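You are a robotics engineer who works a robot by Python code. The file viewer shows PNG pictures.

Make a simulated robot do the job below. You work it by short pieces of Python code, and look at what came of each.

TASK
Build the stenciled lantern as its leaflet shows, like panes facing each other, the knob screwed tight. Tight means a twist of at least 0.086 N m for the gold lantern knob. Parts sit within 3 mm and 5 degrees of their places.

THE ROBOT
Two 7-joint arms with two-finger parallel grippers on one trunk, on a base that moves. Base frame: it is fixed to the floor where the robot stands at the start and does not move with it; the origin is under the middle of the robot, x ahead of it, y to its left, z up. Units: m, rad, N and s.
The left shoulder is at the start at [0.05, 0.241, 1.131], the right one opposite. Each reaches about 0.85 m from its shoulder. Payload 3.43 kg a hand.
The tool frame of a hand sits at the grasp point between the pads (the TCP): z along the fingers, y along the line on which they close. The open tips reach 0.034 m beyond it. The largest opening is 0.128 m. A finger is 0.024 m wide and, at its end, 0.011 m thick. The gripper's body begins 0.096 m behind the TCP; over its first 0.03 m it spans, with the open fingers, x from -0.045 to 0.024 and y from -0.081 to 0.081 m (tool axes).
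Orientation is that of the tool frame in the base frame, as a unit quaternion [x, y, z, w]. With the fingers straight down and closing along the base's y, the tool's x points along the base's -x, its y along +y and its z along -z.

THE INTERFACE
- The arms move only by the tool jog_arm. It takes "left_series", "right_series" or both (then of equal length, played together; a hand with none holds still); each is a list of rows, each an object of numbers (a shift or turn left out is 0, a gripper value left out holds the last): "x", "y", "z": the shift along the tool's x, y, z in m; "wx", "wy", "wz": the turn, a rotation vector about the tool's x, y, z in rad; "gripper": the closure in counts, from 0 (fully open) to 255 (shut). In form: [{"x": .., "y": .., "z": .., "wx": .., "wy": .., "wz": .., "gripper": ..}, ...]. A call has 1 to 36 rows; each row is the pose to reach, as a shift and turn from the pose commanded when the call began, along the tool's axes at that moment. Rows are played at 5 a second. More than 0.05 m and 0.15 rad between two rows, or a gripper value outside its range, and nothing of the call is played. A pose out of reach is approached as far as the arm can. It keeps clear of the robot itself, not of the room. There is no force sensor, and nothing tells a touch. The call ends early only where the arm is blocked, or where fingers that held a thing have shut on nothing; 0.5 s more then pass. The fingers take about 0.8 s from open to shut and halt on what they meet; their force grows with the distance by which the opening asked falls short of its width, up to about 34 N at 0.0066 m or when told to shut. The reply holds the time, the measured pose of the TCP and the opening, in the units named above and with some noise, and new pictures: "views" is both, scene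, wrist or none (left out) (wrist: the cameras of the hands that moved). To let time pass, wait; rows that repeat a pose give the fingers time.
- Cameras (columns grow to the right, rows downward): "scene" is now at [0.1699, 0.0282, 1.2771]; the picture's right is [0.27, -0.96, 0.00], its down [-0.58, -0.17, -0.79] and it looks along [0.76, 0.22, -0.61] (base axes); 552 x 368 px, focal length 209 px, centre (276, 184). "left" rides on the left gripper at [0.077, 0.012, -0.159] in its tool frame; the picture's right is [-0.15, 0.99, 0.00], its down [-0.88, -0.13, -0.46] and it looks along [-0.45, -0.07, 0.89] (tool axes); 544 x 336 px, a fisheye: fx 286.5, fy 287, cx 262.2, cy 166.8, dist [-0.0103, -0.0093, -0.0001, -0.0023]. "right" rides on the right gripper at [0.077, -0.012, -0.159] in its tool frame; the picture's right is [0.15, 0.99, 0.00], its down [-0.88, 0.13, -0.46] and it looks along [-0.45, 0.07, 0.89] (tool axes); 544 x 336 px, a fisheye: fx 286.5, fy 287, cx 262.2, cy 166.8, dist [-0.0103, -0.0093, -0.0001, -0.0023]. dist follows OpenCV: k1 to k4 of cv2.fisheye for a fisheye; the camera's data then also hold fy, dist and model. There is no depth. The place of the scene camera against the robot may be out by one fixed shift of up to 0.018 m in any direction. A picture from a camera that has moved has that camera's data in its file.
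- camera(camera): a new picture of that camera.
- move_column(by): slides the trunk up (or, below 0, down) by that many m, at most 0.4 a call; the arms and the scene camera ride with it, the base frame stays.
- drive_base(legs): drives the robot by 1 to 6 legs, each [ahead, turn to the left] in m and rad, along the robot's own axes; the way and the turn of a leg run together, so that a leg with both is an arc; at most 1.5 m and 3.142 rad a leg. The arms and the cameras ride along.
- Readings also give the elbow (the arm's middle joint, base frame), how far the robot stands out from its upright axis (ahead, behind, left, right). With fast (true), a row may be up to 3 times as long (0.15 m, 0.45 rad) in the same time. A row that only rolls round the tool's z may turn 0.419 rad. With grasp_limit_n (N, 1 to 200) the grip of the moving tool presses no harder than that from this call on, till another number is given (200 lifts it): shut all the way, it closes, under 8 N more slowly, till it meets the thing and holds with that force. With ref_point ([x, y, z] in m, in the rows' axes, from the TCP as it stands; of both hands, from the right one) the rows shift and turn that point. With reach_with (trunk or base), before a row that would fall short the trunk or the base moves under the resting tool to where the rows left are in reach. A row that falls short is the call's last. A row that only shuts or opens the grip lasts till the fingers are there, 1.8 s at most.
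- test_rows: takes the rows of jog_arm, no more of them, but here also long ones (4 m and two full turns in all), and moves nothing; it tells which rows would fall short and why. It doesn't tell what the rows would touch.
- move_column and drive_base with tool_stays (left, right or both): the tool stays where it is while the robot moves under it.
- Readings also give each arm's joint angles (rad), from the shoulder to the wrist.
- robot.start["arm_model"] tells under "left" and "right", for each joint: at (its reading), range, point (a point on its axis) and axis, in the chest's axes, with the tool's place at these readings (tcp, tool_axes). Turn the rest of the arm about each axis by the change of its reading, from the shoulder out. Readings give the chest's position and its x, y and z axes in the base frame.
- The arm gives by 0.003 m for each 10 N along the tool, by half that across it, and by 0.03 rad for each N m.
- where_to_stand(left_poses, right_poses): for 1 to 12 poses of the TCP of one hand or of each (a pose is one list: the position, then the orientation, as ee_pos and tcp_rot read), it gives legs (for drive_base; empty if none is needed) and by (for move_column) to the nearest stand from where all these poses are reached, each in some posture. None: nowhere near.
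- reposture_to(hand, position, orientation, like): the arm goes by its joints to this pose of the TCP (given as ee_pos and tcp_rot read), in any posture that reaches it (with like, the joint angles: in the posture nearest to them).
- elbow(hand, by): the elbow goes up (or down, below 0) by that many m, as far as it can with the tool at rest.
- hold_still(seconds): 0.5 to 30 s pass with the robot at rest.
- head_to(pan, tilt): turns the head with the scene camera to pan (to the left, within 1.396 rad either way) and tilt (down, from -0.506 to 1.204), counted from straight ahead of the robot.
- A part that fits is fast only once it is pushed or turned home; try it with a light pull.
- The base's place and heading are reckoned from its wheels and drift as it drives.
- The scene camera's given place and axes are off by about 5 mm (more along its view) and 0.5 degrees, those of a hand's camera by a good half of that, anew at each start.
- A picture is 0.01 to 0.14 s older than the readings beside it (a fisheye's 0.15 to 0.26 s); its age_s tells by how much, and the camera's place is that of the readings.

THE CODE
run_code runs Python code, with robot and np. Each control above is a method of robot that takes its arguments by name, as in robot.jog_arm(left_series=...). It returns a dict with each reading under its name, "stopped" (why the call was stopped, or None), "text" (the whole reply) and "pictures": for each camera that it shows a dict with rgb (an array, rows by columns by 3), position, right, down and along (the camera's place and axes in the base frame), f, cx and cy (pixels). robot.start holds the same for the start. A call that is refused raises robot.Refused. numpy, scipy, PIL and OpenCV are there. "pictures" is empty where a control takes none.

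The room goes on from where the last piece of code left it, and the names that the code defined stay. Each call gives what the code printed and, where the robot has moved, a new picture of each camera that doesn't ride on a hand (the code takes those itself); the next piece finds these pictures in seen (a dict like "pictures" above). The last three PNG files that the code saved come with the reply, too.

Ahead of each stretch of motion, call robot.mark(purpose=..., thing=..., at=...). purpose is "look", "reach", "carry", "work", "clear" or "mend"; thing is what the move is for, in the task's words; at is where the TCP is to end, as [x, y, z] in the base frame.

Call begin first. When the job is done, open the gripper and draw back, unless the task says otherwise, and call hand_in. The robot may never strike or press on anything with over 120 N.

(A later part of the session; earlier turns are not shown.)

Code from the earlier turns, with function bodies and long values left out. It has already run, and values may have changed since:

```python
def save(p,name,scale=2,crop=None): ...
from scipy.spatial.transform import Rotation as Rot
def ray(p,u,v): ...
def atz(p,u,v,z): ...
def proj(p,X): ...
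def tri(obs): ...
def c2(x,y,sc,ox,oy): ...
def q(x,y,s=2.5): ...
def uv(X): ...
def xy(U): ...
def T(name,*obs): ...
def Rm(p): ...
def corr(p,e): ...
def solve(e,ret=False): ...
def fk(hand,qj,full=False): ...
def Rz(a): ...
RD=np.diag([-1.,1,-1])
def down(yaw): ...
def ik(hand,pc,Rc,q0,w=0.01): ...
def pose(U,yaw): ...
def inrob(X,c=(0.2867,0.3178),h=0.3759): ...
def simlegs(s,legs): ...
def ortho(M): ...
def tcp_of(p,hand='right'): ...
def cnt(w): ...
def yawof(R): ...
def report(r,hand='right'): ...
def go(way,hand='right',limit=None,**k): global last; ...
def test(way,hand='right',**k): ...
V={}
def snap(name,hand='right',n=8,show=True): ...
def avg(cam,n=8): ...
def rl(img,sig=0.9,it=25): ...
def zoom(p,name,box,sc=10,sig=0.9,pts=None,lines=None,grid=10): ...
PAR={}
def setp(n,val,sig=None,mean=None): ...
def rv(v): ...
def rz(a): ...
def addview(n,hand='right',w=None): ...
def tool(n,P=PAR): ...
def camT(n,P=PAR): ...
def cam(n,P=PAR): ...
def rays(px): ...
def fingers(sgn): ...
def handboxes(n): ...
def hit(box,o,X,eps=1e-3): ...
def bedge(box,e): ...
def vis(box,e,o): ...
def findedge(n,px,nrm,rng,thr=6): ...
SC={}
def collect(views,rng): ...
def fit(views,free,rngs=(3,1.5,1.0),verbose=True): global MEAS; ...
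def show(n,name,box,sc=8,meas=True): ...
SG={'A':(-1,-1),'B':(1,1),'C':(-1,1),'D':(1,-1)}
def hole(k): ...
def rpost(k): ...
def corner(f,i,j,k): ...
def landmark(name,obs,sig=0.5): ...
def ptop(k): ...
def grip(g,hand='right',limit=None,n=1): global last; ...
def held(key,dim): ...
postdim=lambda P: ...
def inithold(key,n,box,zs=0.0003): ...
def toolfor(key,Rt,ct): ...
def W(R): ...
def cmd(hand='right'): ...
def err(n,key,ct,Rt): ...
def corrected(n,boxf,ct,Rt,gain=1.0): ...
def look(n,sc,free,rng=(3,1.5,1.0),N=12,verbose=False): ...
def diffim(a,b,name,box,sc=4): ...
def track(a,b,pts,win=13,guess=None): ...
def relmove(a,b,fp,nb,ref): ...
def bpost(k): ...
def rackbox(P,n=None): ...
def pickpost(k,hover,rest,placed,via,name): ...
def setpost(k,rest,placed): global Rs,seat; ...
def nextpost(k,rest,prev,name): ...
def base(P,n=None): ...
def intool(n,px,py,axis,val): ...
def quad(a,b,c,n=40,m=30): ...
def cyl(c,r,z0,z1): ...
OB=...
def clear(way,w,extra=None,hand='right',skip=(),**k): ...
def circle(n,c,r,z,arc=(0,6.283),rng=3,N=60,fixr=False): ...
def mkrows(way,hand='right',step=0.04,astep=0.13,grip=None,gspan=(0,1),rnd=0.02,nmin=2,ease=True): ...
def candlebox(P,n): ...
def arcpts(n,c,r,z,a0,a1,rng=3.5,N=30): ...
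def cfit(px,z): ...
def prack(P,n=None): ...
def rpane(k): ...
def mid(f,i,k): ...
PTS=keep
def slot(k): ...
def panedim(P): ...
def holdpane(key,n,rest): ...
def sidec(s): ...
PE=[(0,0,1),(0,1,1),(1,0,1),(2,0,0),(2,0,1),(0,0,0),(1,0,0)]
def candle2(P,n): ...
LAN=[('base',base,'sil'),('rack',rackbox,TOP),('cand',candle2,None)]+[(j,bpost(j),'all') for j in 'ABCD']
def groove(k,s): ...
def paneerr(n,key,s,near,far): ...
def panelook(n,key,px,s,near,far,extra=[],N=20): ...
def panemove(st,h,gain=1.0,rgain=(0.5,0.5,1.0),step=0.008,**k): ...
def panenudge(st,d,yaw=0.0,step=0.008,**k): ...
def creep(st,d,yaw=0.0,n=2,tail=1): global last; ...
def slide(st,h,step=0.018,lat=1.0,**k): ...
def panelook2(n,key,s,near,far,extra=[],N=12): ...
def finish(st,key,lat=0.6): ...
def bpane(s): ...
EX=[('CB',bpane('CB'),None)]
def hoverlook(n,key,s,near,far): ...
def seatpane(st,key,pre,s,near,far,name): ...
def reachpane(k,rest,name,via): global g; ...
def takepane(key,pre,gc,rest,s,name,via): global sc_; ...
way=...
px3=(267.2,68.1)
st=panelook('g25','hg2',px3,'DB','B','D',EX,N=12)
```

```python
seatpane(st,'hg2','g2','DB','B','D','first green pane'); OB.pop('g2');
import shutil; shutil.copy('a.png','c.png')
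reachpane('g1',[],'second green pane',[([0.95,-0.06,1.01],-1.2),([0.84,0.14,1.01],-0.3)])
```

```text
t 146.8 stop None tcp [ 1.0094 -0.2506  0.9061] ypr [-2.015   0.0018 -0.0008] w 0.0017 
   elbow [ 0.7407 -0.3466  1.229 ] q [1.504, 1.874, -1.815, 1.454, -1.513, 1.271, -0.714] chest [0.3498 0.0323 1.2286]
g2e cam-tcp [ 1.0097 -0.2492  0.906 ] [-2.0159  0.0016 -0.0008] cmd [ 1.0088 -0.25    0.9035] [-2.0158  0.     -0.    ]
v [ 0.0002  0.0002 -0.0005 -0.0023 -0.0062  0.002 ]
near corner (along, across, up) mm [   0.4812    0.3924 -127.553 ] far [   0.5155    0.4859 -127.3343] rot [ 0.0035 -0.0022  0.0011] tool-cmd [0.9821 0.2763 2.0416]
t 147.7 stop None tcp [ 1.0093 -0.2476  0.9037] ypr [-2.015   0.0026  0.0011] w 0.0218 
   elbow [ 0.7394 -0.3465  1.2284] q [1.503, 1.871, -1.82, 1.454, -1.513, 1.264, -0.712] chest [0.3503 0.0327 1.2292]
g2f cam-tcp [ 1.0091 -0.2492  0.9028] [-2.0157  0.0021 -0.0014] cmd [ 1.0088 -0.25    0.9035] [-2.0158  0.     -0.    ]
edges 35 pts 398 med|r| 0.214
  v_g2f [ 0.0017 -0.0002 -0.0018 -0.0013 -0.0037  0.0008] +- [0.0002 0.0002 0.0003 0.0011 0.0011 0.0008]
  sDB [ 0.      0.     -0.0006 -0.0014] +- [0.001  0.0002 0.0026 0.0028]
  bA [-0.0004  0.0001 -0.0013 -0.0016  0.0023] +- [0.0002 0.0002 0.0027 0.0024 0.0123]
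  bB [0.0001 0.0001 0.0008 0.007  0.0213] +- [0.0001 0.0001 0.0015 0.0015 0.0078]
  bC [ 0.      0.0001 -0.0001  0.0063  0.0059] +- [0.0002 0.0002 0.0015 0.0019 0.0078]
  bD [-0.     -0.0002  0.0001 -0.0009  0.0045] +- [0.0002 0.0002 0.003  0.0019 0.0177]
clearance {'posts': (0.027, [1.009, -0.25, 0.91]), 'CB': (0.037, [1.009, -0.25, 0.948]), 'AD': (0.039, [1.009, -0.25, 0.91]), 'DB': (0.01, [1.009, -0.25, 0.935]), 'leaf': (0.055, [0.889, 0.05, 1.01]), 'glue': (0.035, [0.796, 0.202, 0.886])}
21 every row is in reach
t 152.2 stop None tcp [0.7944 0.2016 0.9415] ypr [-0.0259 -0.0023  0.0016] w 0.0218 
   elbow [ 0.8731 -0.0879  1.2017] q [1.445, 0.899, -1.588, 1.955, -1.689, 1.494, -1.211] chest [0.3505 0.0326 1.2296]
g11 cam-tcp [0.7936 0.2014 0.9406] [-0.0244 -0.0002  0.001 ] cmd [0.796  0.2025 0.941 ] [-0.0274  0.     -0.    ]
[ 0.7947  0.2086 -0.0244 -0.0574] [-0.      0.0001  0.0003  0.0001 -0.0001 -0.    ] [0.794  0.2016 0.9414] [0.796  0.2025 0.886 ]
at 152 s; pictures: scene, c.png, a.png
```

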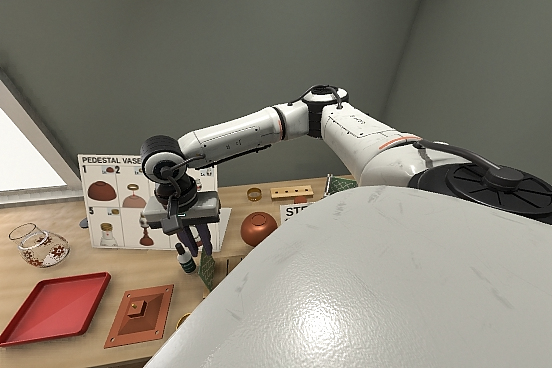

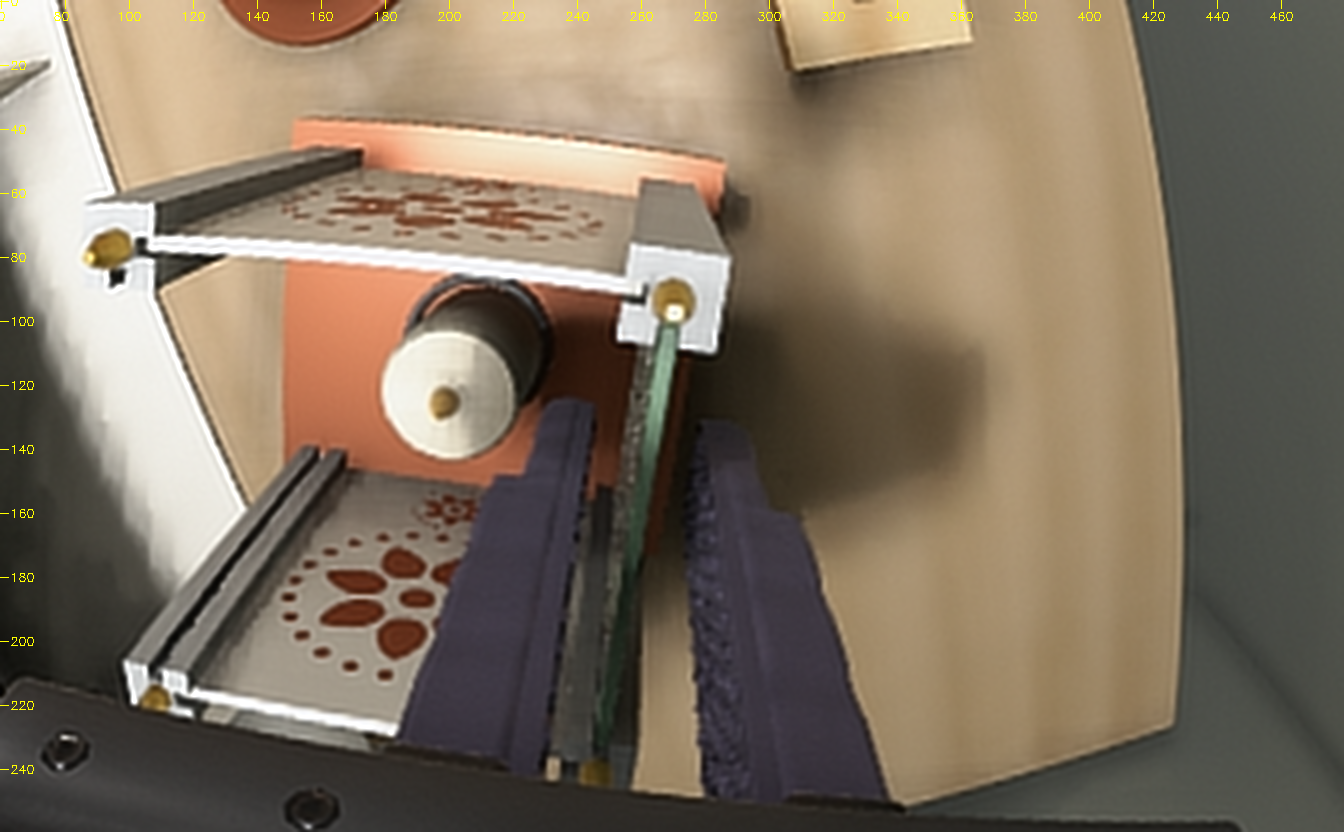

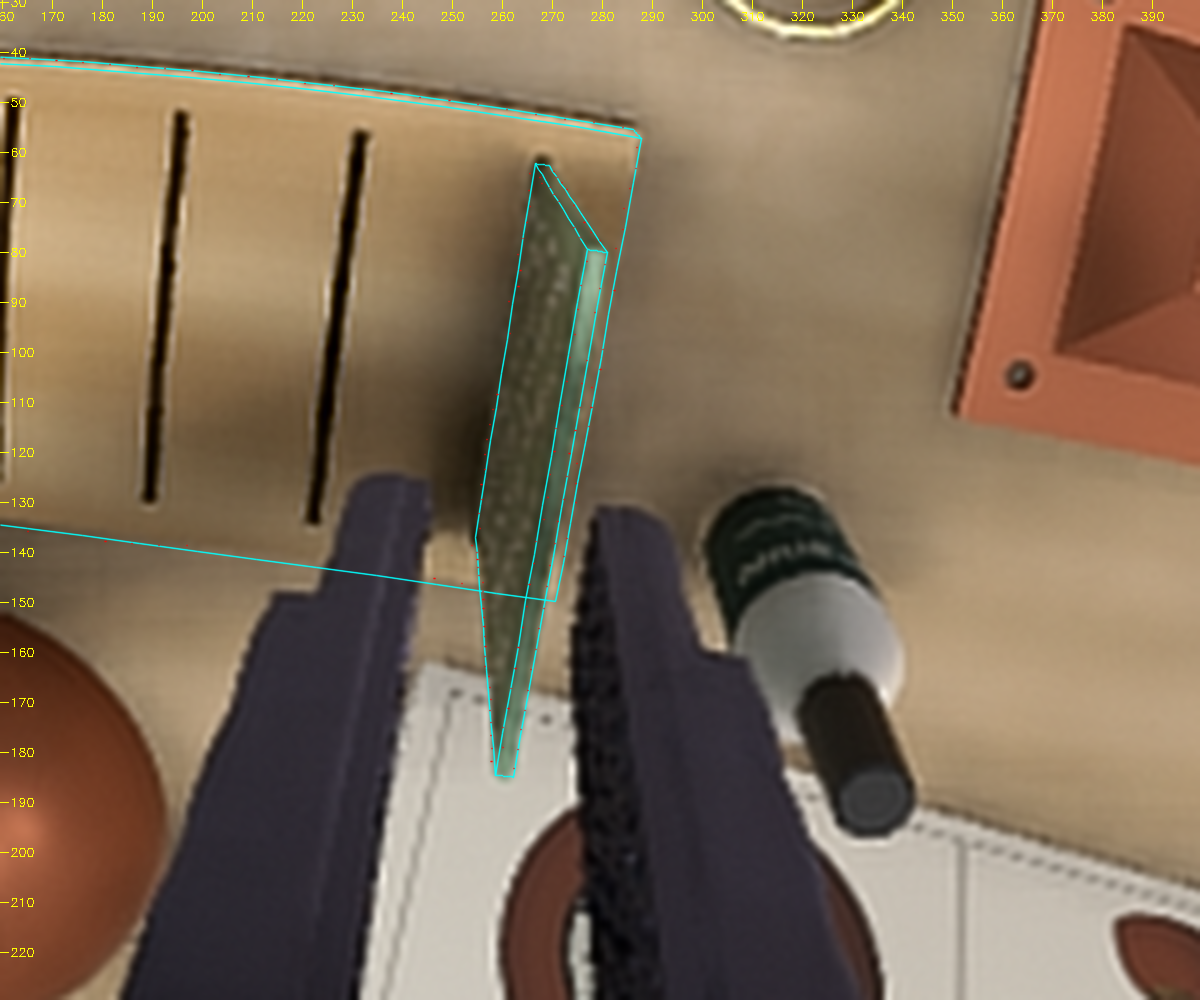

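```python
way=takepane('hg1','g1',np.array([0.7968,0.2038,0.886]),[],'AC','second green pane',[([0.86,0.13,1.06],-0.4),([0.92,-0.06,1.075],-1.4)])
go(way)
for k in 'ABCD': PAR['b'+k][2:4]=0
look('g13',LAN+EX+[('hg1',held('hg1',panedim),PE)],['hg1','base'],rng=(3,1.5,1.0),N=20,verbose=True)
fit(['g13'],['v_g13','hg1','base','bA','bB','bC','bD'],(1.2,1.0))
st=paneerr('g13','hg1','AC','C','A'); print(proj(cam('g13'),mid(held('hg1',panedim),0,0)(PAR,'g13')))
zoom(V['g13'],'a.png',(250,42,290,102),12,grid=5); show('g13','b.png',(200,0,450,200),5.5)
```

```text
t 153.4 stop None tcp [0.7972 0.203  0.8861] ypr [-0.0259 -0.0023  0.0016] w 0.0218 
   elbow [ 0.8702 -0.0804  1.178 ] q [1.344, 0.866, -1.635, 1.89, -1.791, 1.395, -1.223] chest [0.3506 0.0326 1.2296]
t 154.2 stop None tcp [0.7971 0.2027 0.8861] ypr [-0.0259 -0.002  -0.0003] w 0.0015 
   elbow [ 0.8712 -0.0818  1.1815] q [1.344, 0.866, -1.635, 1.892, -1.789, 1.396, -1.222] chest [0.3506 0.0325 1.2296]
g12 cam-tcp [0.7959 0.2042 0.886 ] [-0.0258 -0.0011 -0.003 ] cmd [0.7968 0.2038 0.886 ] [-0.0274  0.     -0.    ]
hg1 [ 0.      0.0001 -0.0025  0.0058 -0.0107  0.0008] [-0.001   0.0008  0.0001  0.0005  0.0005 -0.0001] [0.7955 0.2042 0.8861]
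clearance {'vleaf': (0.045, [0.797, 0.204, 0.893]), 'glue': (0.042, [0.797, 0.204, 0.893]), 'posts': (0.002, [0.918, -0.209, 1.048]), 'CB': (0.015, [0.918, -0.209, 1.048]), 'AD': (0.014, [0.918, -0.209, 1.048])}
23 every row is in reach
t 159.2 stop None tcp [ 0.9172 -0.2078  1.0486] ypr [-2.0078 -0.0045 -0.0003] w 0.0015 
   elbow [ 0.6743 -0.3776  1.2558] q [1.422, 2.129, -1.319, 1.951, -1.454, 1.656, -0.454] chest [0.3513 0.034  1.2288]
g13 cam-tcp [ 0.9183 -0.2079  1.0481] [-2.0077 -0.0046  0.0012] cmd [ 0.9179 -0.2091  1.0481] [-2.0103  0.     -0.    ]
edges 42 pts 313 med|r| 0.17
  v_g13 [-0.0001 -0.0001  0.0003 -0.0017 -0.0009 -0.0001] +- [0.0003 0.0003 0.0002 0.0009 0.0008 0.0014]
  hg1 [ 0.0002  0.     -0.0025  0.0021  0.002   0.0009] +- [0.0001 0.0001 0.0005 0.0013 0.0034 0.0018]
  base [ 0.9635 -0.2304 -0.4366] +- [0.0002 0.0003 0.0016]
edges 43 pts 318 med|r| 0.149
  v_g13 [ 0.0002 -0.0003  0.     -0.0007 -0.0005 -0.0004] +- [0.0004 0.0004 0.0004 0.0011 0.001  0.0014]
  hg1 [ 0.0002  0.     -0.0025  0.0021  0.0019  0.0009] +- [0.0001 0.0001 0.0005 0.0013 0.0034 0.0018]
  base [ 0.9634 -0.2303 -0.4381] +- [0.0003 0.0003 0.0026]
  bA [-0.0003  0.0001 -0.     -0.0014 -0.0011] +- [0.0002 0.0002 0.003  0.0028 0.0156]
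  bB [0.0002 0.0001 0.0003 0.     0.0015] +- [0.0002 0.0002 0.0018 0.0019 0.0114]
  bC [0.0001 0.     0.0009 0.0025 0.0045] +- [0.0002 0.0002 0.0017 0.0017 0.0119]
  bD [ 0.0001  0.0001 -0.     -0.     -0.01  ] +- [0.0002 0.0002 0.002  0.002  0.0126]
near corner (along, across, up) mm [-1.5758 -0.6867 14.8833] far [-1.4692  0.2265 14.4833] rot [0.0023 0.0044 0.0102] tool-cmd [-0.0058  0.9709  0.3182]
[[267.8157  65.4358]]
at 159 s; pictures: scene, a.png, b.png
```

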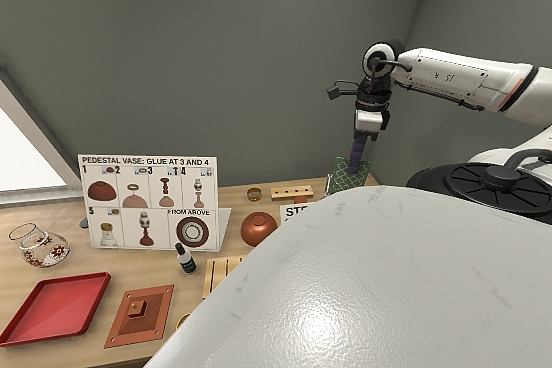

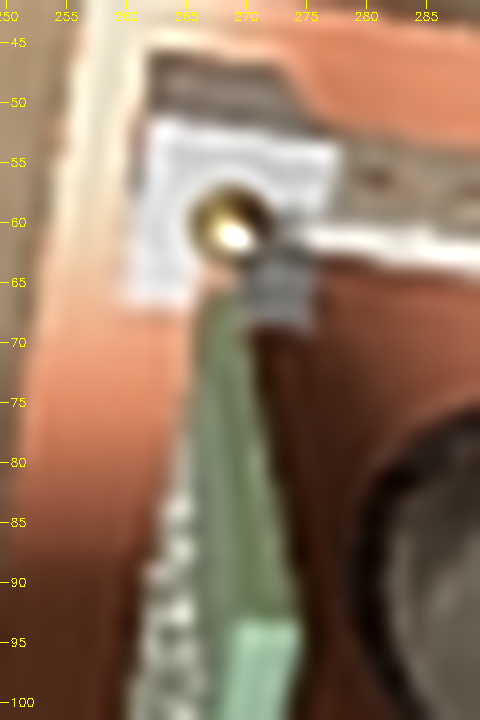

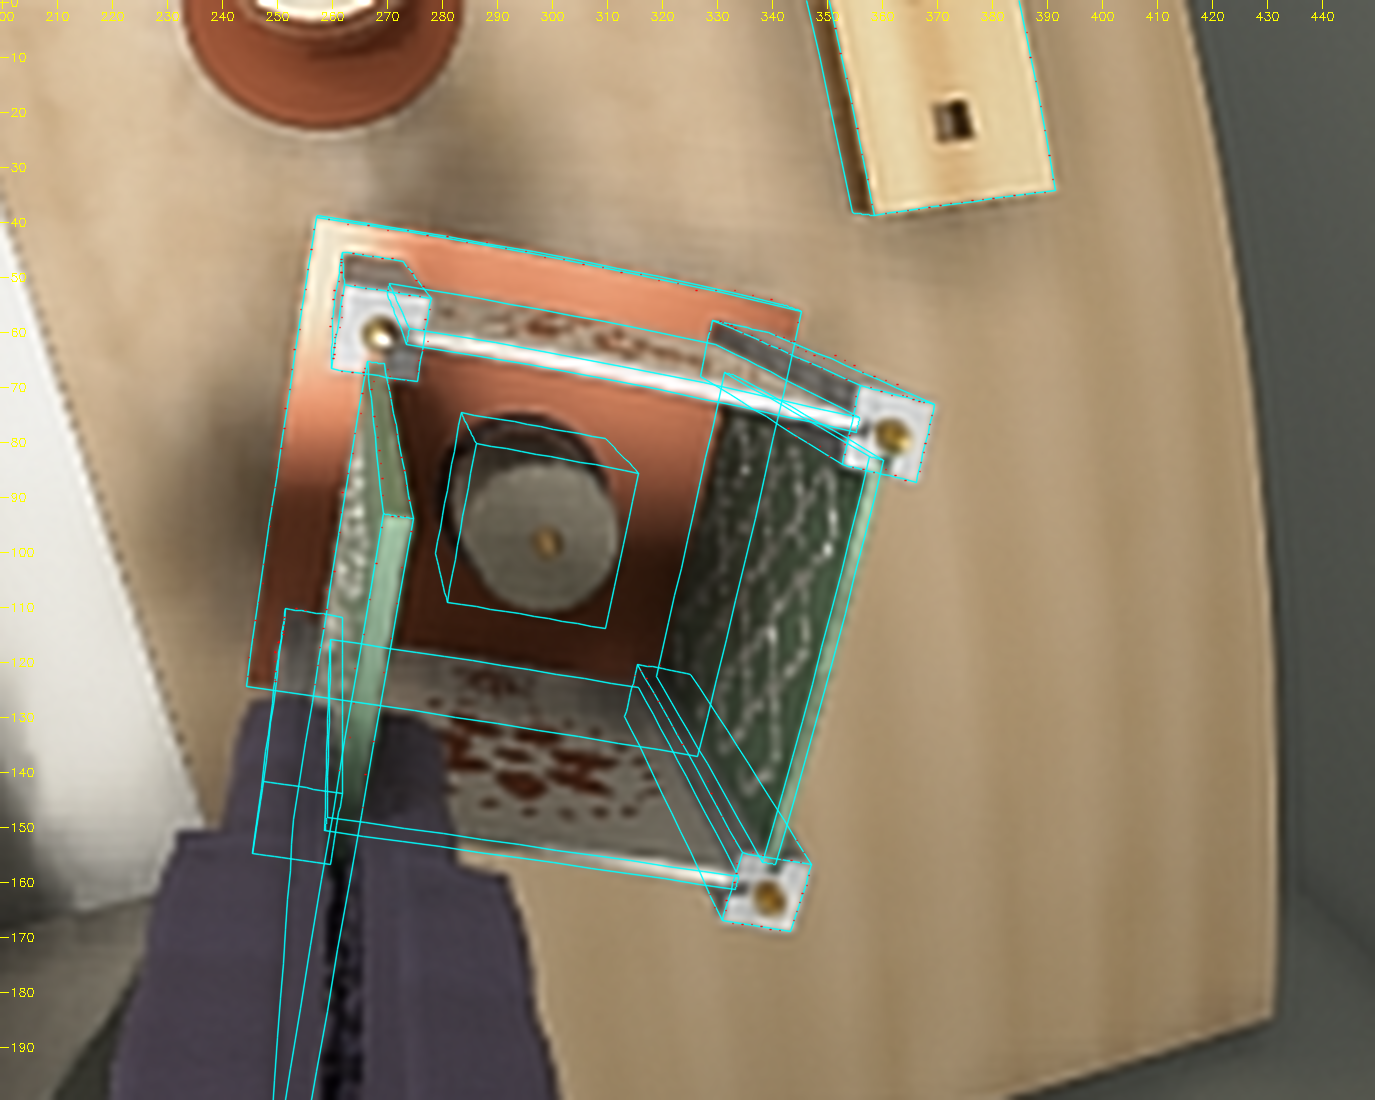

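```python
px4=(267.9,65.7)
fit(['g23','g24','g13'],['v_g23','v_g24','v_g13','bA','bC'],(1.2,1.0),verbose=False); print(PAR['bA'],PAR['bC'])
PTS.append(('g13',mid(held('hg1',panedim),0,0),np.array(px4),0.3)); fit(['g13'],['v_g13','hg1'],(1.0,),verbose=False)
st=paneerr('g13','hg1','AC','C','A')
b,R,gm,Rt=st; d=Rt.T@(gm-b)*1000; yw=Rot.from_matrix(Rt.T@R).as_rotvec()[2]; print(d,yw)
creep(st,[0.85*d[0],0.85*d[1],d[2]+2.3],yaw=-0.6*yw,n=4)
st=panelook('g14','hg1',px4,'AC','C','A',EX,N=12)
zoom(V['g14'],'a.png',(250,42,290,102),12,grid=5)
```

```text
[-0.0003  0.0003 -0.0014  0.0017  0.0011] [ 0.     -0.0001  0.0007  0.0023  0.003 ]
near corner (along, across, up) mm [-1.3999 -0.581  14.8928] far [-0.9383 -0.1436 14.6028] rot [0.0027 0.0033 0.0049] tool-cmd [-0.046   0.976   0.3909]
[  1.1691   0.3623 -14.7478] 0.004906784916533299
t 160.3 stop None tcp [ 0.9179 -0.2088  1.036 ] ypr [-2.0078 -0.0045 -0.0003] w 0.0015 
   elbow [ 0.6743 -0.3776  1.2558] q [1.417, 2.133, -1.356, 1.955, -1.466, 1.614, -0.457] chest [0.3512 0.0339 1.2288]
g14 cam-tcp [ 0.9181 -0.2092  1.0362] [-2.0068 -0.0045  0.0003] cmd [ 0.9177 -0.2101  1.0356] [-2.0133  0.     -0.    ]
hg1 [ 0.0002  0.     -0.0024  0.0021  0.0002  0.0012] v [ 0.0007 -0.0005 -0.0001 -0.0004 -0.0004 -0.0003]
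near corner (along, across, up) mm [-0.4175  0.757   2.3838] far [0.044  1.2589 2.1909] rot [0.0024 0.0022 0.0056] tool-cmd [0.9776 0.6252 0.3945]
at 160 s; pictures: scene, a.png
```

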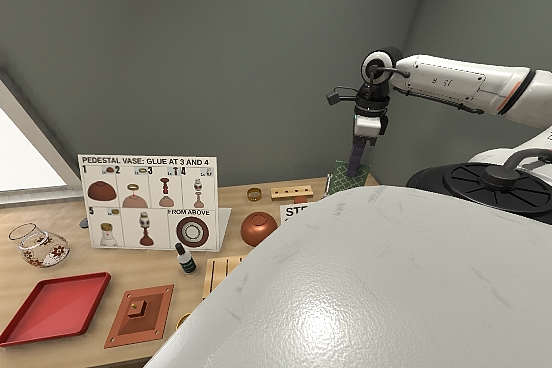

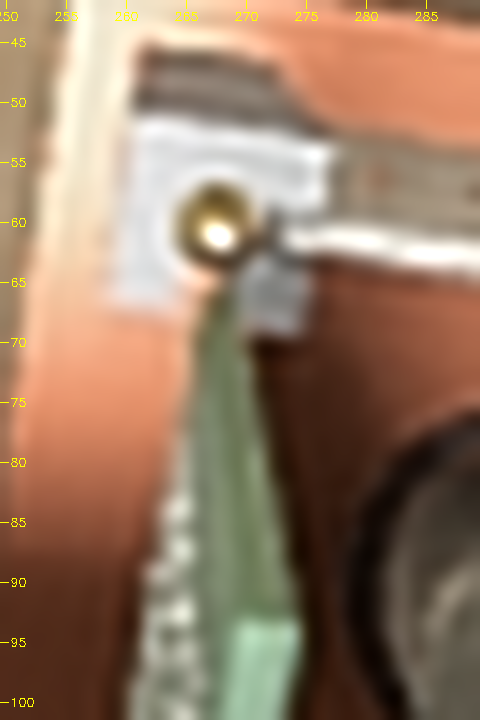

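```python
creep(st,[0.1,-0.8,-1.0],yaw=-0.0015)
st=panelook('g15','hg1',px4,'AC','C','A',EX,N=12)
zoom(V['g15'],'a.png',(250,42,290,102),12,grid=5)
```

```text
t 161.1 stop None tcp [ 0.9165 -0.2099  1.0343] ypr [-2.0106 -0.0045 -0.0003] w 0.0015 
   elbow [ 0.6679 -0.3805  1.2571] q [1.417, 2.136, -1.361, 1.957, -1.468, 1.609, -0.459] chest [0.3512 0.0339 1.2288]
g15 cam-tcp [ 0.9173 -0.2083  1.0342] [-2.0095 -0.0038  0.001 ] cmd [ 0.917  -0.2099  1.0346] [-2.0148  0.     -0.    ]
hg1 [ 0.0001  0.0001 -0.0024  0.0026  0.      0.0008] v [ 0.0009 -0.0005 -0.0003 -0.0009 -0.0006  0.0021]
near corner (along, across, up) mm [ 0.1725 -0.1724  0.2784] far [0.634  0.3359 0.1032] rot [0.0013 0.002  0.0057] tool-cmd [ 0.7851  0.2266 -0.6947]
at 161 s; pictures: scene, a.png
```

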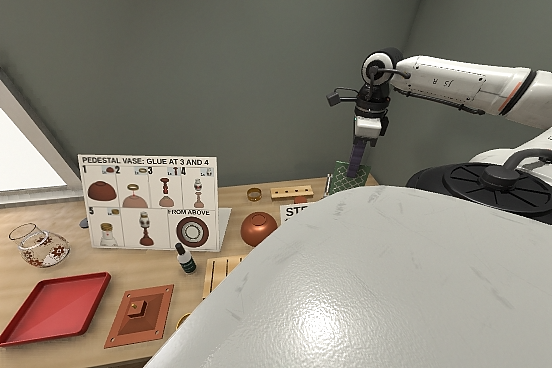

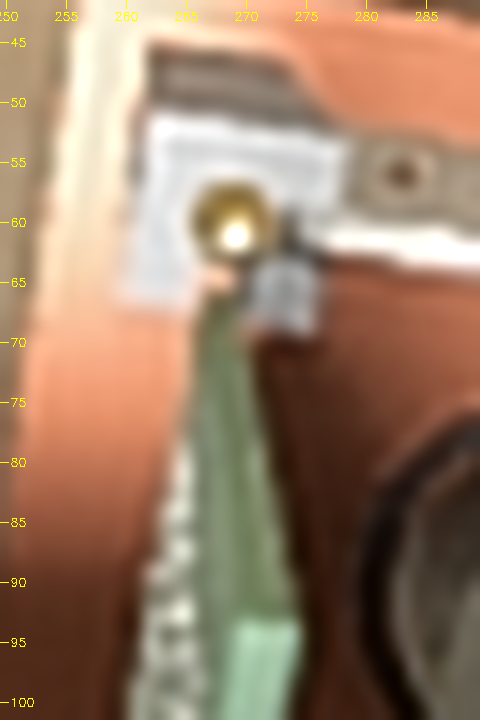

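```python
creep(st,[0,0,-3.2],n=3)
st=panelook('g16','hg1',px4,'AC','C','A',EX,N=12)
zoom(V['g16'],'b.png',(250,42,290,102),10,grid=5)
if st[0][2]-st[2][2]<-0.0018:
    seatpane(st,'hg1','g1','AC','C','A','second green pane'); OB.pop('g1')
```

```text
t 162.0 stop None tcp [ 0.916  -0.2096  1.031 ] ypr [-2.0078 -0.0045 -0.0003] w 0.0015 
   elbow [ 0.6665 -0.3816  1.2558] q [1.414, 2.142, -1.374, 1.962, -1.471, 1.597, -0.461] chest [0.3511 0.0339 1.2288]
g16 cam-tcp [ 0.9151 -0.2094  1.0312] [-2.0071 -0.0036  0.0004] cmd [ 0.917  -0.2099  1.0314] [-2.0148  0.     -0.    ]
hg1 [ 0.0002  0.0001 -0.0024  0.0026  0.0002  0.0009] v [ 0.0021 -0.     -0.001  -0.0012 -0.0013  0.0007]
near corner (along, across, up) mm [ 0.1713 -0.2099 -3.531 ] far [ 0.6323  0.3874 -3.6695] rot [0.0022 0.0016 0.0067] tool-cmd [ 0.6832  0.3167 -1.2872]
t 163.9 stop None tcp [ 0.9166 -0.2097  0.9052] ypr [-2.0178 -0.0008 -0.0018] w 0.0015 
   elbow [ 0.6862 -0.3714  1.2457] q [1.388, 2.066, -1.766, 1.923, -1.614, 1.206, -0.424] chest [0.3516 0.0324 1.229 ]
g1e cam-tcp [ 0.9174 -0.2084  0.905 ] [-2.0184 -0.0022 -0.0006] cmd [ 0.917  -0.2096  0.9042] [-2.0148  0.     -0.    ]
v [ 0.0004 -0.0004  0.0009  0.0011 -0.0003  0.0016]
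near corner (along, across, up) mm [   0.2033   -0.2957 -127.6439] far [   0.6657   -0.631  -127.7956] rot [-0.0006  0.0017 -0.0038] tool-cmd [0.4113 0.1251 1.7702]
t 164.7 stop None tcp [ 0.9165 -0.2099  0.9051] ypr [-2.0178 -0.0008 -0.0018] w 0.0218 
   elbow [ 0.6862 -0.3714  1.2457] q [1.386, 2.066, -1.765, 1.923, -1.613, 1.206, -0.426] chest [0.3517 0.0323 1.229 ]
g1f cam-tcp [ 0.9173 -0.2087  0.9049] [-2.0182 -0.0017 -0.0009] cmd [ 0.917  -0.2096  0.9042] [-2.0148  0.     -0.    ]
edges 34 pts 406 med|r| 0.132
  v_g1f [ 0.0006  0.0001 -0.0014 -0.0006  0.001   0.0015] +- [0.0002 0.0002 0.0002 0.0012 0.001  0.0009]
  sAC [-0.     -0.0001 -0.0006 -0.0026] +- [0.001  0.0002 0.0026 0.0028]
  bA [-0.0004  0.0002  0.      0.0011  0.0021] +- [0.0002 0.0002 0.0029 0.0017 0.0118]
  bB [ 0.0002  0.0001  0.001  -0.001   0.005 ] +- [0.0002 0.0001 0.0014 0.0017 0.0069]
  bC [ 0.     -0.0001 -0.0003  0.001  -0.0046] +- [0.0001 0.0002 0.0014 0.0013 0.0067]
  bD [-0.      0.      0.0004 -0.0004 -0.0016] +- [0.0002 0.0002 0.0026 0.0025 0.0169]
at 165 s; pictures: scene, b.png, a.png
```

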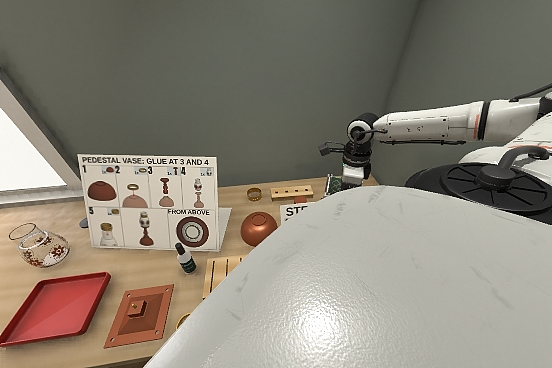

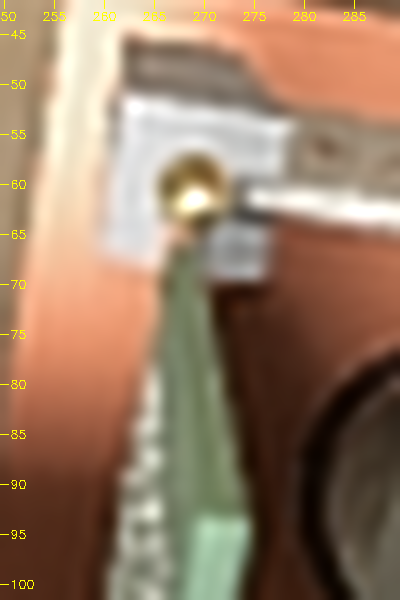

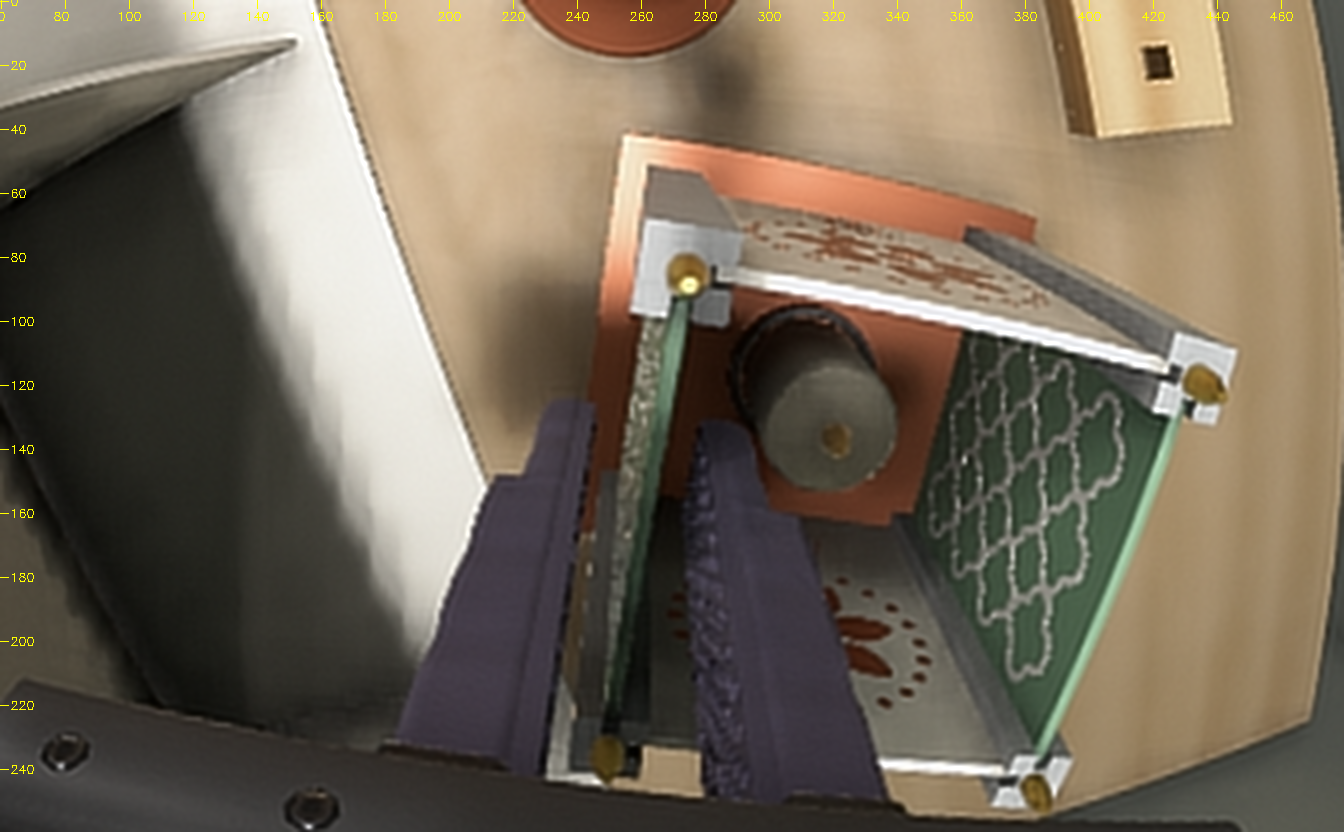

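```python
rf=np.array([0.739,0.378,0.0]); p0,Rc=cmd()
way=[(p0+[0,0,0.075],W(Rc)),([0.925,-0.02,1.01],-1.3),([0.82,0.2,1.0],-0.45),(rf+[0,-0.01,0.93],-0.01),(rf+[0,0,0.875],-0.01)]
clear(way+[(rf+[0,0,0.821],-0.01)],0.03); assert test(way+[(rf+[0,0,0.821],-0.01)])['text'].startswith('every')
robot.mark(purpose='reach',thing='lantern roof',at=list(xy(rf+[0,0,0.821])))
go(way,grip=cnt(0.052),gspan=(0.3,0.7))
p=snap('f1',n=16,show=False); addview('f1'); zoom(p,'a.png',(150,30,380,220),6)
```

```text
clearance {'leaf': (0.028, [0.917, -0.21, 0.911]), 'posts': (0.029, [0.917, -0.21, 0.949]), 'CB': (0.039, [0.917, -0.21, 0.911]), 'AD': (0.037, [0.917, -0.21, 0.949]), 'AC': (0.014, [0.917, -0.21, 0.911]), 'glue': (0.052, [0.788, 0.267, 0.972])}
24 every row is in reach
t 169.8 stop None tcp [0.7394 0.3777 0.8747] ypr [-0.0078  0.002   0.0003] w 0.0517 
   elbow [0.8085 0.0866 1.1546] q [1.314, 0.271, -1.559, 1.285, -1.792, 1.445, -1.265] chest [0.3499 0.0325 1.2297]
f1 cam-tcp [0.74   0.3775 0.8761] [-0.009  -0.0004  0.0017] cmd [0.739 0.378 0.875] [-0.01  0.   -0.  ]
at 170 s; pictures: scene, a.png
```

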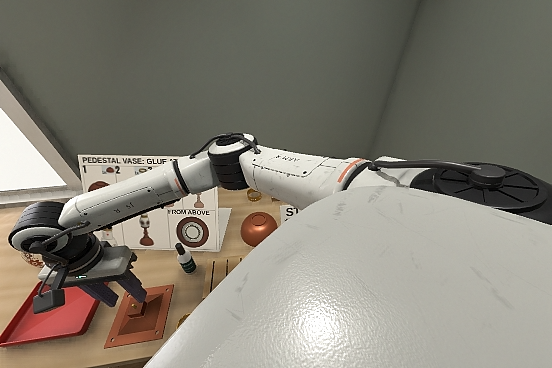

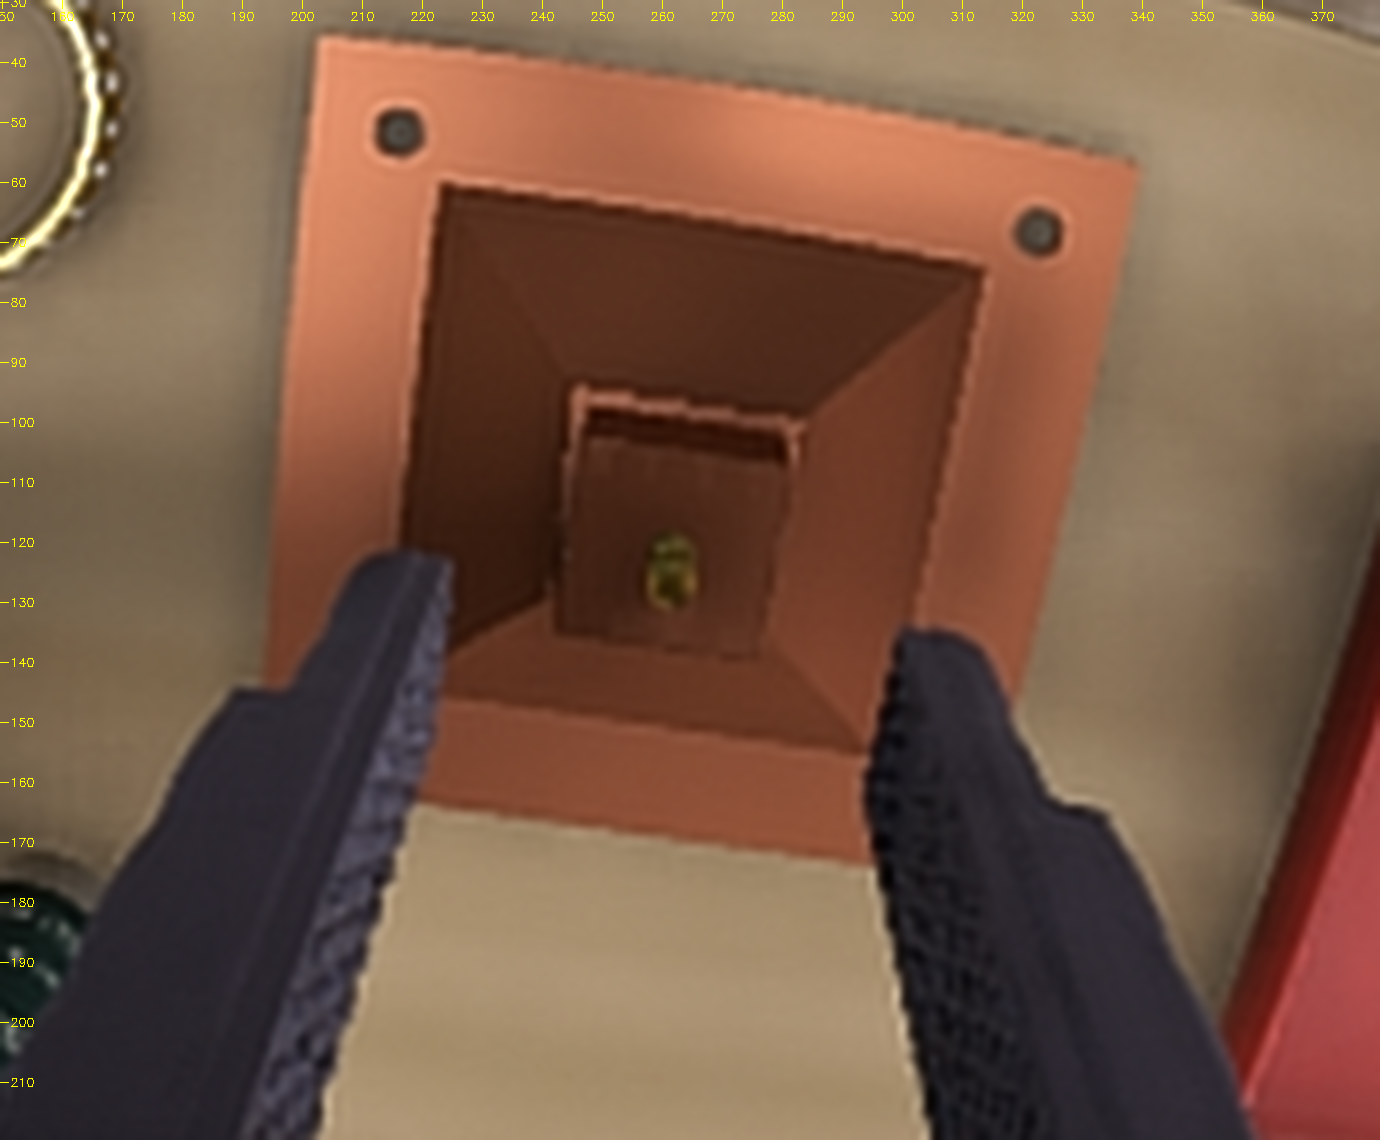

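```python
setp('roof',[0.739,0.378,-0.01,0.7595],[.01,.01,.03,.001]); setp('rfd',[0.064,0.004,0.015,0.026,0.044,0.058],[.003,.001,.003,.006,.006,.006]) # half, thick, chimney half, chimney foot, chimney top, stud top
def roofpose(P,n=None): r=P['roof']; return rz(r[2]),np.array([r[0],r[1],r[3]])
def flange(pf): return lambda P,n=None:(*pf(P,n),np.array([-P['rfd'][0],-P['rfd'][0],0]),np.array([P['rfd'][0],P['rfd'][0],P['rfd'][1]]))
def chim(pf): return lambda P,n=None:(*pf(P,n),np.array([-P['rfd'][2],-P['rfd'][2],P['rfd'][3]]),np.array([P['rfd'][2],P['rfd'][2],P['rfd'][4]]))
def rhole(pf,k): 
    def f(P,n=None): R,c=pf(P,n); return c+R@np.array([SG[k][0]*P['bdim'][2],SG[k][1]*P['bdim'][2],P['rfd'][1]])
    return f
def stud(pf):
    def f(P,n=None): R,c=pf(P,n); return c+R@np.array([0,0,P['rfd'][5]])
    return f
keep=list(PTS)+[('f1',rhole(roofpose,'A'),np.array((216.2,51.7)),0.3),('f1',rhole(roofpose,'C'),np.array((322.7,68.2)),0.3),('f1',stud(roofpose),np.array((261.4,127.6)),0.5),('g11',rhole(roofpose,'D'),np.array((363.5,104.6)),0.4),('g21',rhole(roofpose,'D'),np.array((389.7,110.9)),0.4),('w11',rhole(roofpose,'D'),np.array((416.1,117.1)),0.4),('w11',rhole(roofpose,'A'),np.array((433.8,46.6)),0.4)]
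PTS=keep+[('f1',corner(chim(roofpose),*ijk),np.array(px),0.5) for ijk,px in [((0,0,0),(247.7,97.3)),((0,0,1),(246.3,102)),((0,1,1),(281.5,107)),((1,0,1),(242,135)),((1,1,1),(276.3,139.6))]]+[('f1',corner(flange(roofpose),0,0,1),np.array((202.6,35.3)),0.5)]
for n in ('f1','g11','g21','w11','g12','g22'): SC[n]=[s for s in SC.get(n,[]) if s[0] not in('fl','ch')]+[('fl',flange(roofpose),'sil'),('ch',chim(roofpose),'all')]
fit(['f1','g11','g21','w11'],['roof','rfd','v_f1'],(0,),verbose=False); PTS=keep
fit(['f1','g11','g21','w11','g12','g22'],['roof','rfd','v_f1'],(2,1.2,1.0)); print(tool('f1')[1])
show('f1','a.png',(180,30,350,190),6); 
c=proj(cam('g12'),stud(roofpose)(PAR))[0]; PTS.append(('g12',stud(roofpose),c,1e3)); show('g12','b.png',(c[0]-90,c[1]-50,min(544,c[0]+30),c[1]+50),10); PTS.pop();
```

```text
edges 147 pts 1841 med|r| 0.25
point res [[-0.1, -0.3], [-0.4, -0.3], [0.2, -0.1], [-0.0, 0.0], [-0.4, 0.5], [0.2, -1.0], [-0.1, -0.1], [-0.1, -0.3]]
  roof [ 0.7341  0.3779 -0.0077  0.7597] +- [0.     0.0002 0.0012 0.0004]
  rfd [0.0638 0.0056 0.0148 0.0232 0.0418 0.0576] +- [0.0001 0.0004 0.     0.0003 0.0003 0.0012]
  v_f1 [-0.0024 -0.0001  0.0004 -0.0004  0.0013  0.0001] +- [0.0002 0.0003 0.0003 0.0013 0.0013 0.0013]
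[0.7373 0.3774 0.8757]
at 170 s; pictures: a.png, b.png
```

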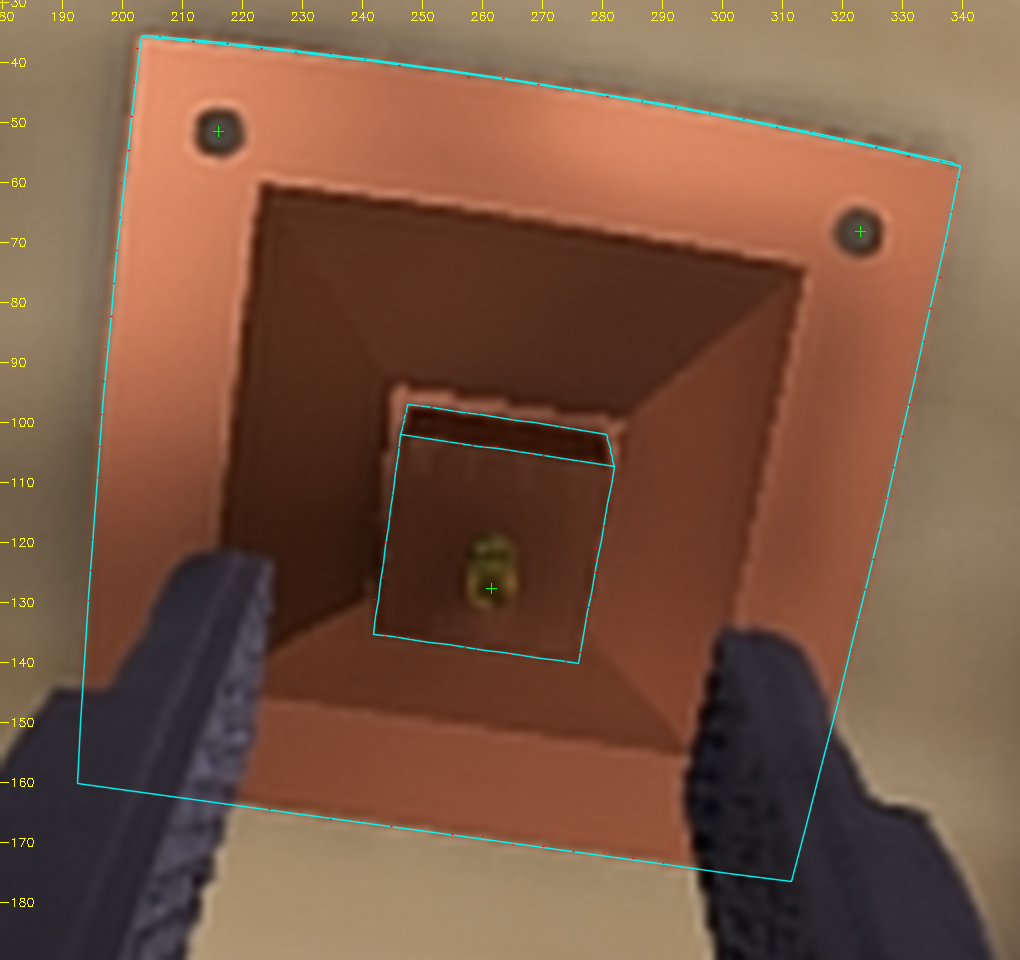

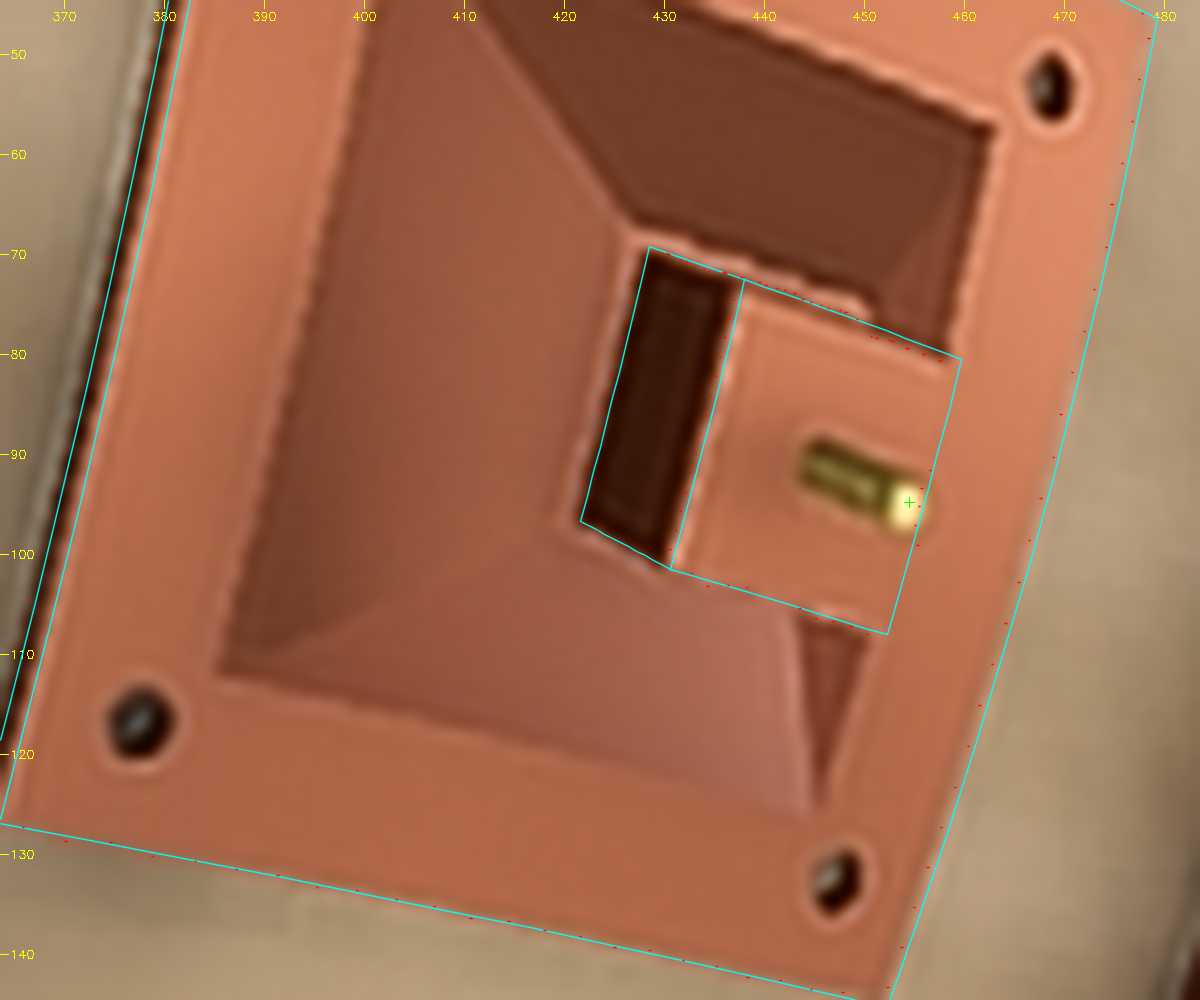

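```python
p0,Rc=cmd(); gc=p0+(np.r_[PAR['roof'][:2],0]-tool('f1')[1])*[1,1,0]; gc[2]=0.820; yF=PAR['roof'][2]
go([(gc+[0,0,0.03],yF),(gc,yF)],step=0.022,rnd=0.004,ease=False); grip(255)
look('f2',[('fl',flange(roofpose),'sil'),('ch',chim(roofpose),'all')],[],rng=(4,2,1)); print(PAR['v_f2'])
R_,t_=tool('f2'); Rr,cr=roofpose(PAR); setp('hR',np.r_[R_.T@(cr-t_),Rot.from_matrix(R_.T@Rr@RD).as_rotvec()],[.002,.002,.001,.01,.01,.01]); print(PAR['hR'])
def heldroof(P,n): R,t=tool(n,P); h=P['hR']; return R@rv(h[3:])@RD,t+R@h[:3]
bc=np.r_[PAR['base'][:2],0]; yB=PAR['base'][2]; zt=PAR['bdim'][0]+PAR['pdim'][1]
tR,RR=toolfor('hR',rz(yB),bc+[0,0,zt]); print(tR,yawof(W(RR)))
way=[(gc+[0,0,0.13],yF),([0.80,0.27,1.02],-0.1),([0.915,0.10,1.05],-0.2),([0.95,-0.06,1.05],-0.35),(tR+[0,0.01,0.05],W(RR)),(tR+[0,0,0.016],W(RR),0.018)]
clear(way,0.03,extra=([-.064,-.064,0.04],[.064,.064,0.061])); test(way)
```

```text
t 171.1 stop None tcp [0.7352 0.3787 0.8208] ypr [-0.0078  0.002   0.0003] w 0.0517 
   elbow [0.793  0.0913 1.1271] q [1.232, 0.229, -1.6, 1.189, -1.841, 1.351, -1.295] chest [0.3499 0.0325 1.2297]
t 172.1 stop None tcp [0.7358 0.3788 0.8206] ypr [-0.0058  0.0013  0.0043] w 0.0294 
   elbow [0.793  0.0913 1.1271] q [1.232, 0.229, -1.6, 1.187, -1.841, 1.351, -1.299] chest [0.3499 0.0325 1.2297]
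f2 cam-tcp [0.7369 0.379  0.8205] [-0.0067  0.0049  0.001 ] cmd [0.7358 0.3785 0.82  ] [-0.0077  0.     -0.    ]
[-0.0016 -0.0007  0.0009 -0.0002 -0.0001 -0.0003]
[ 0.0004 -0.0003  0.0618  0.0007 -0.0048  0.0007]
[ 0.9641 -0.2303  0.9719] [-0.4374  0.0041  0.0027]
clearance {'glue': (0.021, [0.751, 0.353, 0.966]), 'vleaf': (0.025, [0.907, 0.111, 1.048]), 'leaf': (0.033, [0.923, 0.062, 1.05]), 'posts': (0.006, [0.964, -0.23, 0.988]), 'CB': (0.017, [0.964, -0.23, 0.988]), 'AC': (0.017, [0.964, -0.23, 0.988]), 'DB': (0.017, [0.964, -0.23, 0.988]), 'AD': (0.017, [0.964, -0.23, 0.988])}
25 every row is in reach
at 172 s; pictures: scene
```

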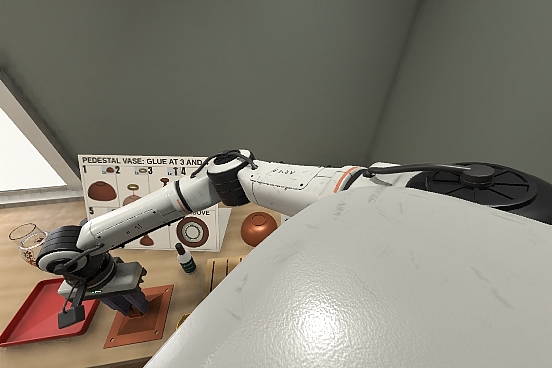

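```python
way=[(gc+[0,0,0.15],yF),([0.79,0.27,1.05],-0.1),([0.905,0.09,1.09],-0.2),([0.95,-0.07,1.07],-0.35),(tR+[0,0.01,0.05],W(RR)),(tR+[0,0,0.015],W(RR),0.018)]
clear(way,0.03,extra=([-.064,-.064,0.04],[.064,.064,0.061])); assert test(way)['text'].startswith('every')
robot.mark(purpose='carry',thing='lantern roof',at=list(xy(tR)))
go(way)
RF=[('fl',flange(heldroof),'sil'),('ch',chim(heldroof),'all')]
look('f3',LAN+EX+RF,['hR'],N=16,verbose=True)
def rooferr(n):
    R,c=heldroof(PAR,n); print('roof-target mm',(c-bc-[0,0,zt])*1000,'rot',Rot.from_matrix(R@rz(yB).T).as_rotvec(),'tool-cmd',(tool(n)[1]-cmd()[0])*1000); return c-bc-[0,0,zt]
eR=rooferr('f3'); show('f3','a.png',(130,0,480,230),4); zoom(V['f3'],'b.png',(165,20,385,100),6)
```

```text
clearance {'glue': (0.04, [0.746, 0.358, 0.985]), 'leaf': (0.023, [0.911, 0.067, 1.087]), 'vleaf': (0.053, [0.903, 0.092, 1.088]), 'posts': (0.005, [0.964, -0.23, 0.987]), 'CB': (0.016, [0.964, -0.23, 0.987]), 'AD': (0.016, [0.964, -0.23, 0.987]), 'DB': (0.016, [0.964, -0.23, 0.987]), 'AC': (0.016, [0.964, -0.23, 0.987]), 'stick': (0.059, [0.964, -0.23, 0.987])}
26 every row is in reach
t 177.6 stop None tcp [ 0.9633 -0.229   0.9862] ypr [-0.4371  0.0011  0.0026] w 0.0294 
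   elbow [ 0.6993 -0.3664  1.2362] q [1.491, 2.033, -1.545, 1.742, -1.539, 1.517, -2.154] chest [0.3508 0.0332 1.2267]
f3 cam-tcp [ 0.9634 -0.2281  0.9858] [-0.4358  0.001   0.0051] cmd [ 0.9641 -0.2303  0.9869] [-0.4374  0.0041  0.0027]
edges 15 pts 219 med|r| 0.234
  v_f3 [-0.0001 -0.0002  0.0013  0.0011 -0.0008 -0.0011] +- [0.0003 0.0003 0.0004 0.0012 0.0013 0.001 ]
  hR [ 0.0003 -0.0003  0.0623 -0.0048  0.0029 -0.0005] +- [0.0001 0.0001 0.0002 0.0027 0.0019 0.0023]
roof-target mm [-0.5138  1.7658 14.895 ] rot [0.0117 0.0008 0.0017] tool-cmd [-0.8841  1.5585  0.4275]
at 178 s; pictures: scene, a.png, b.png
```

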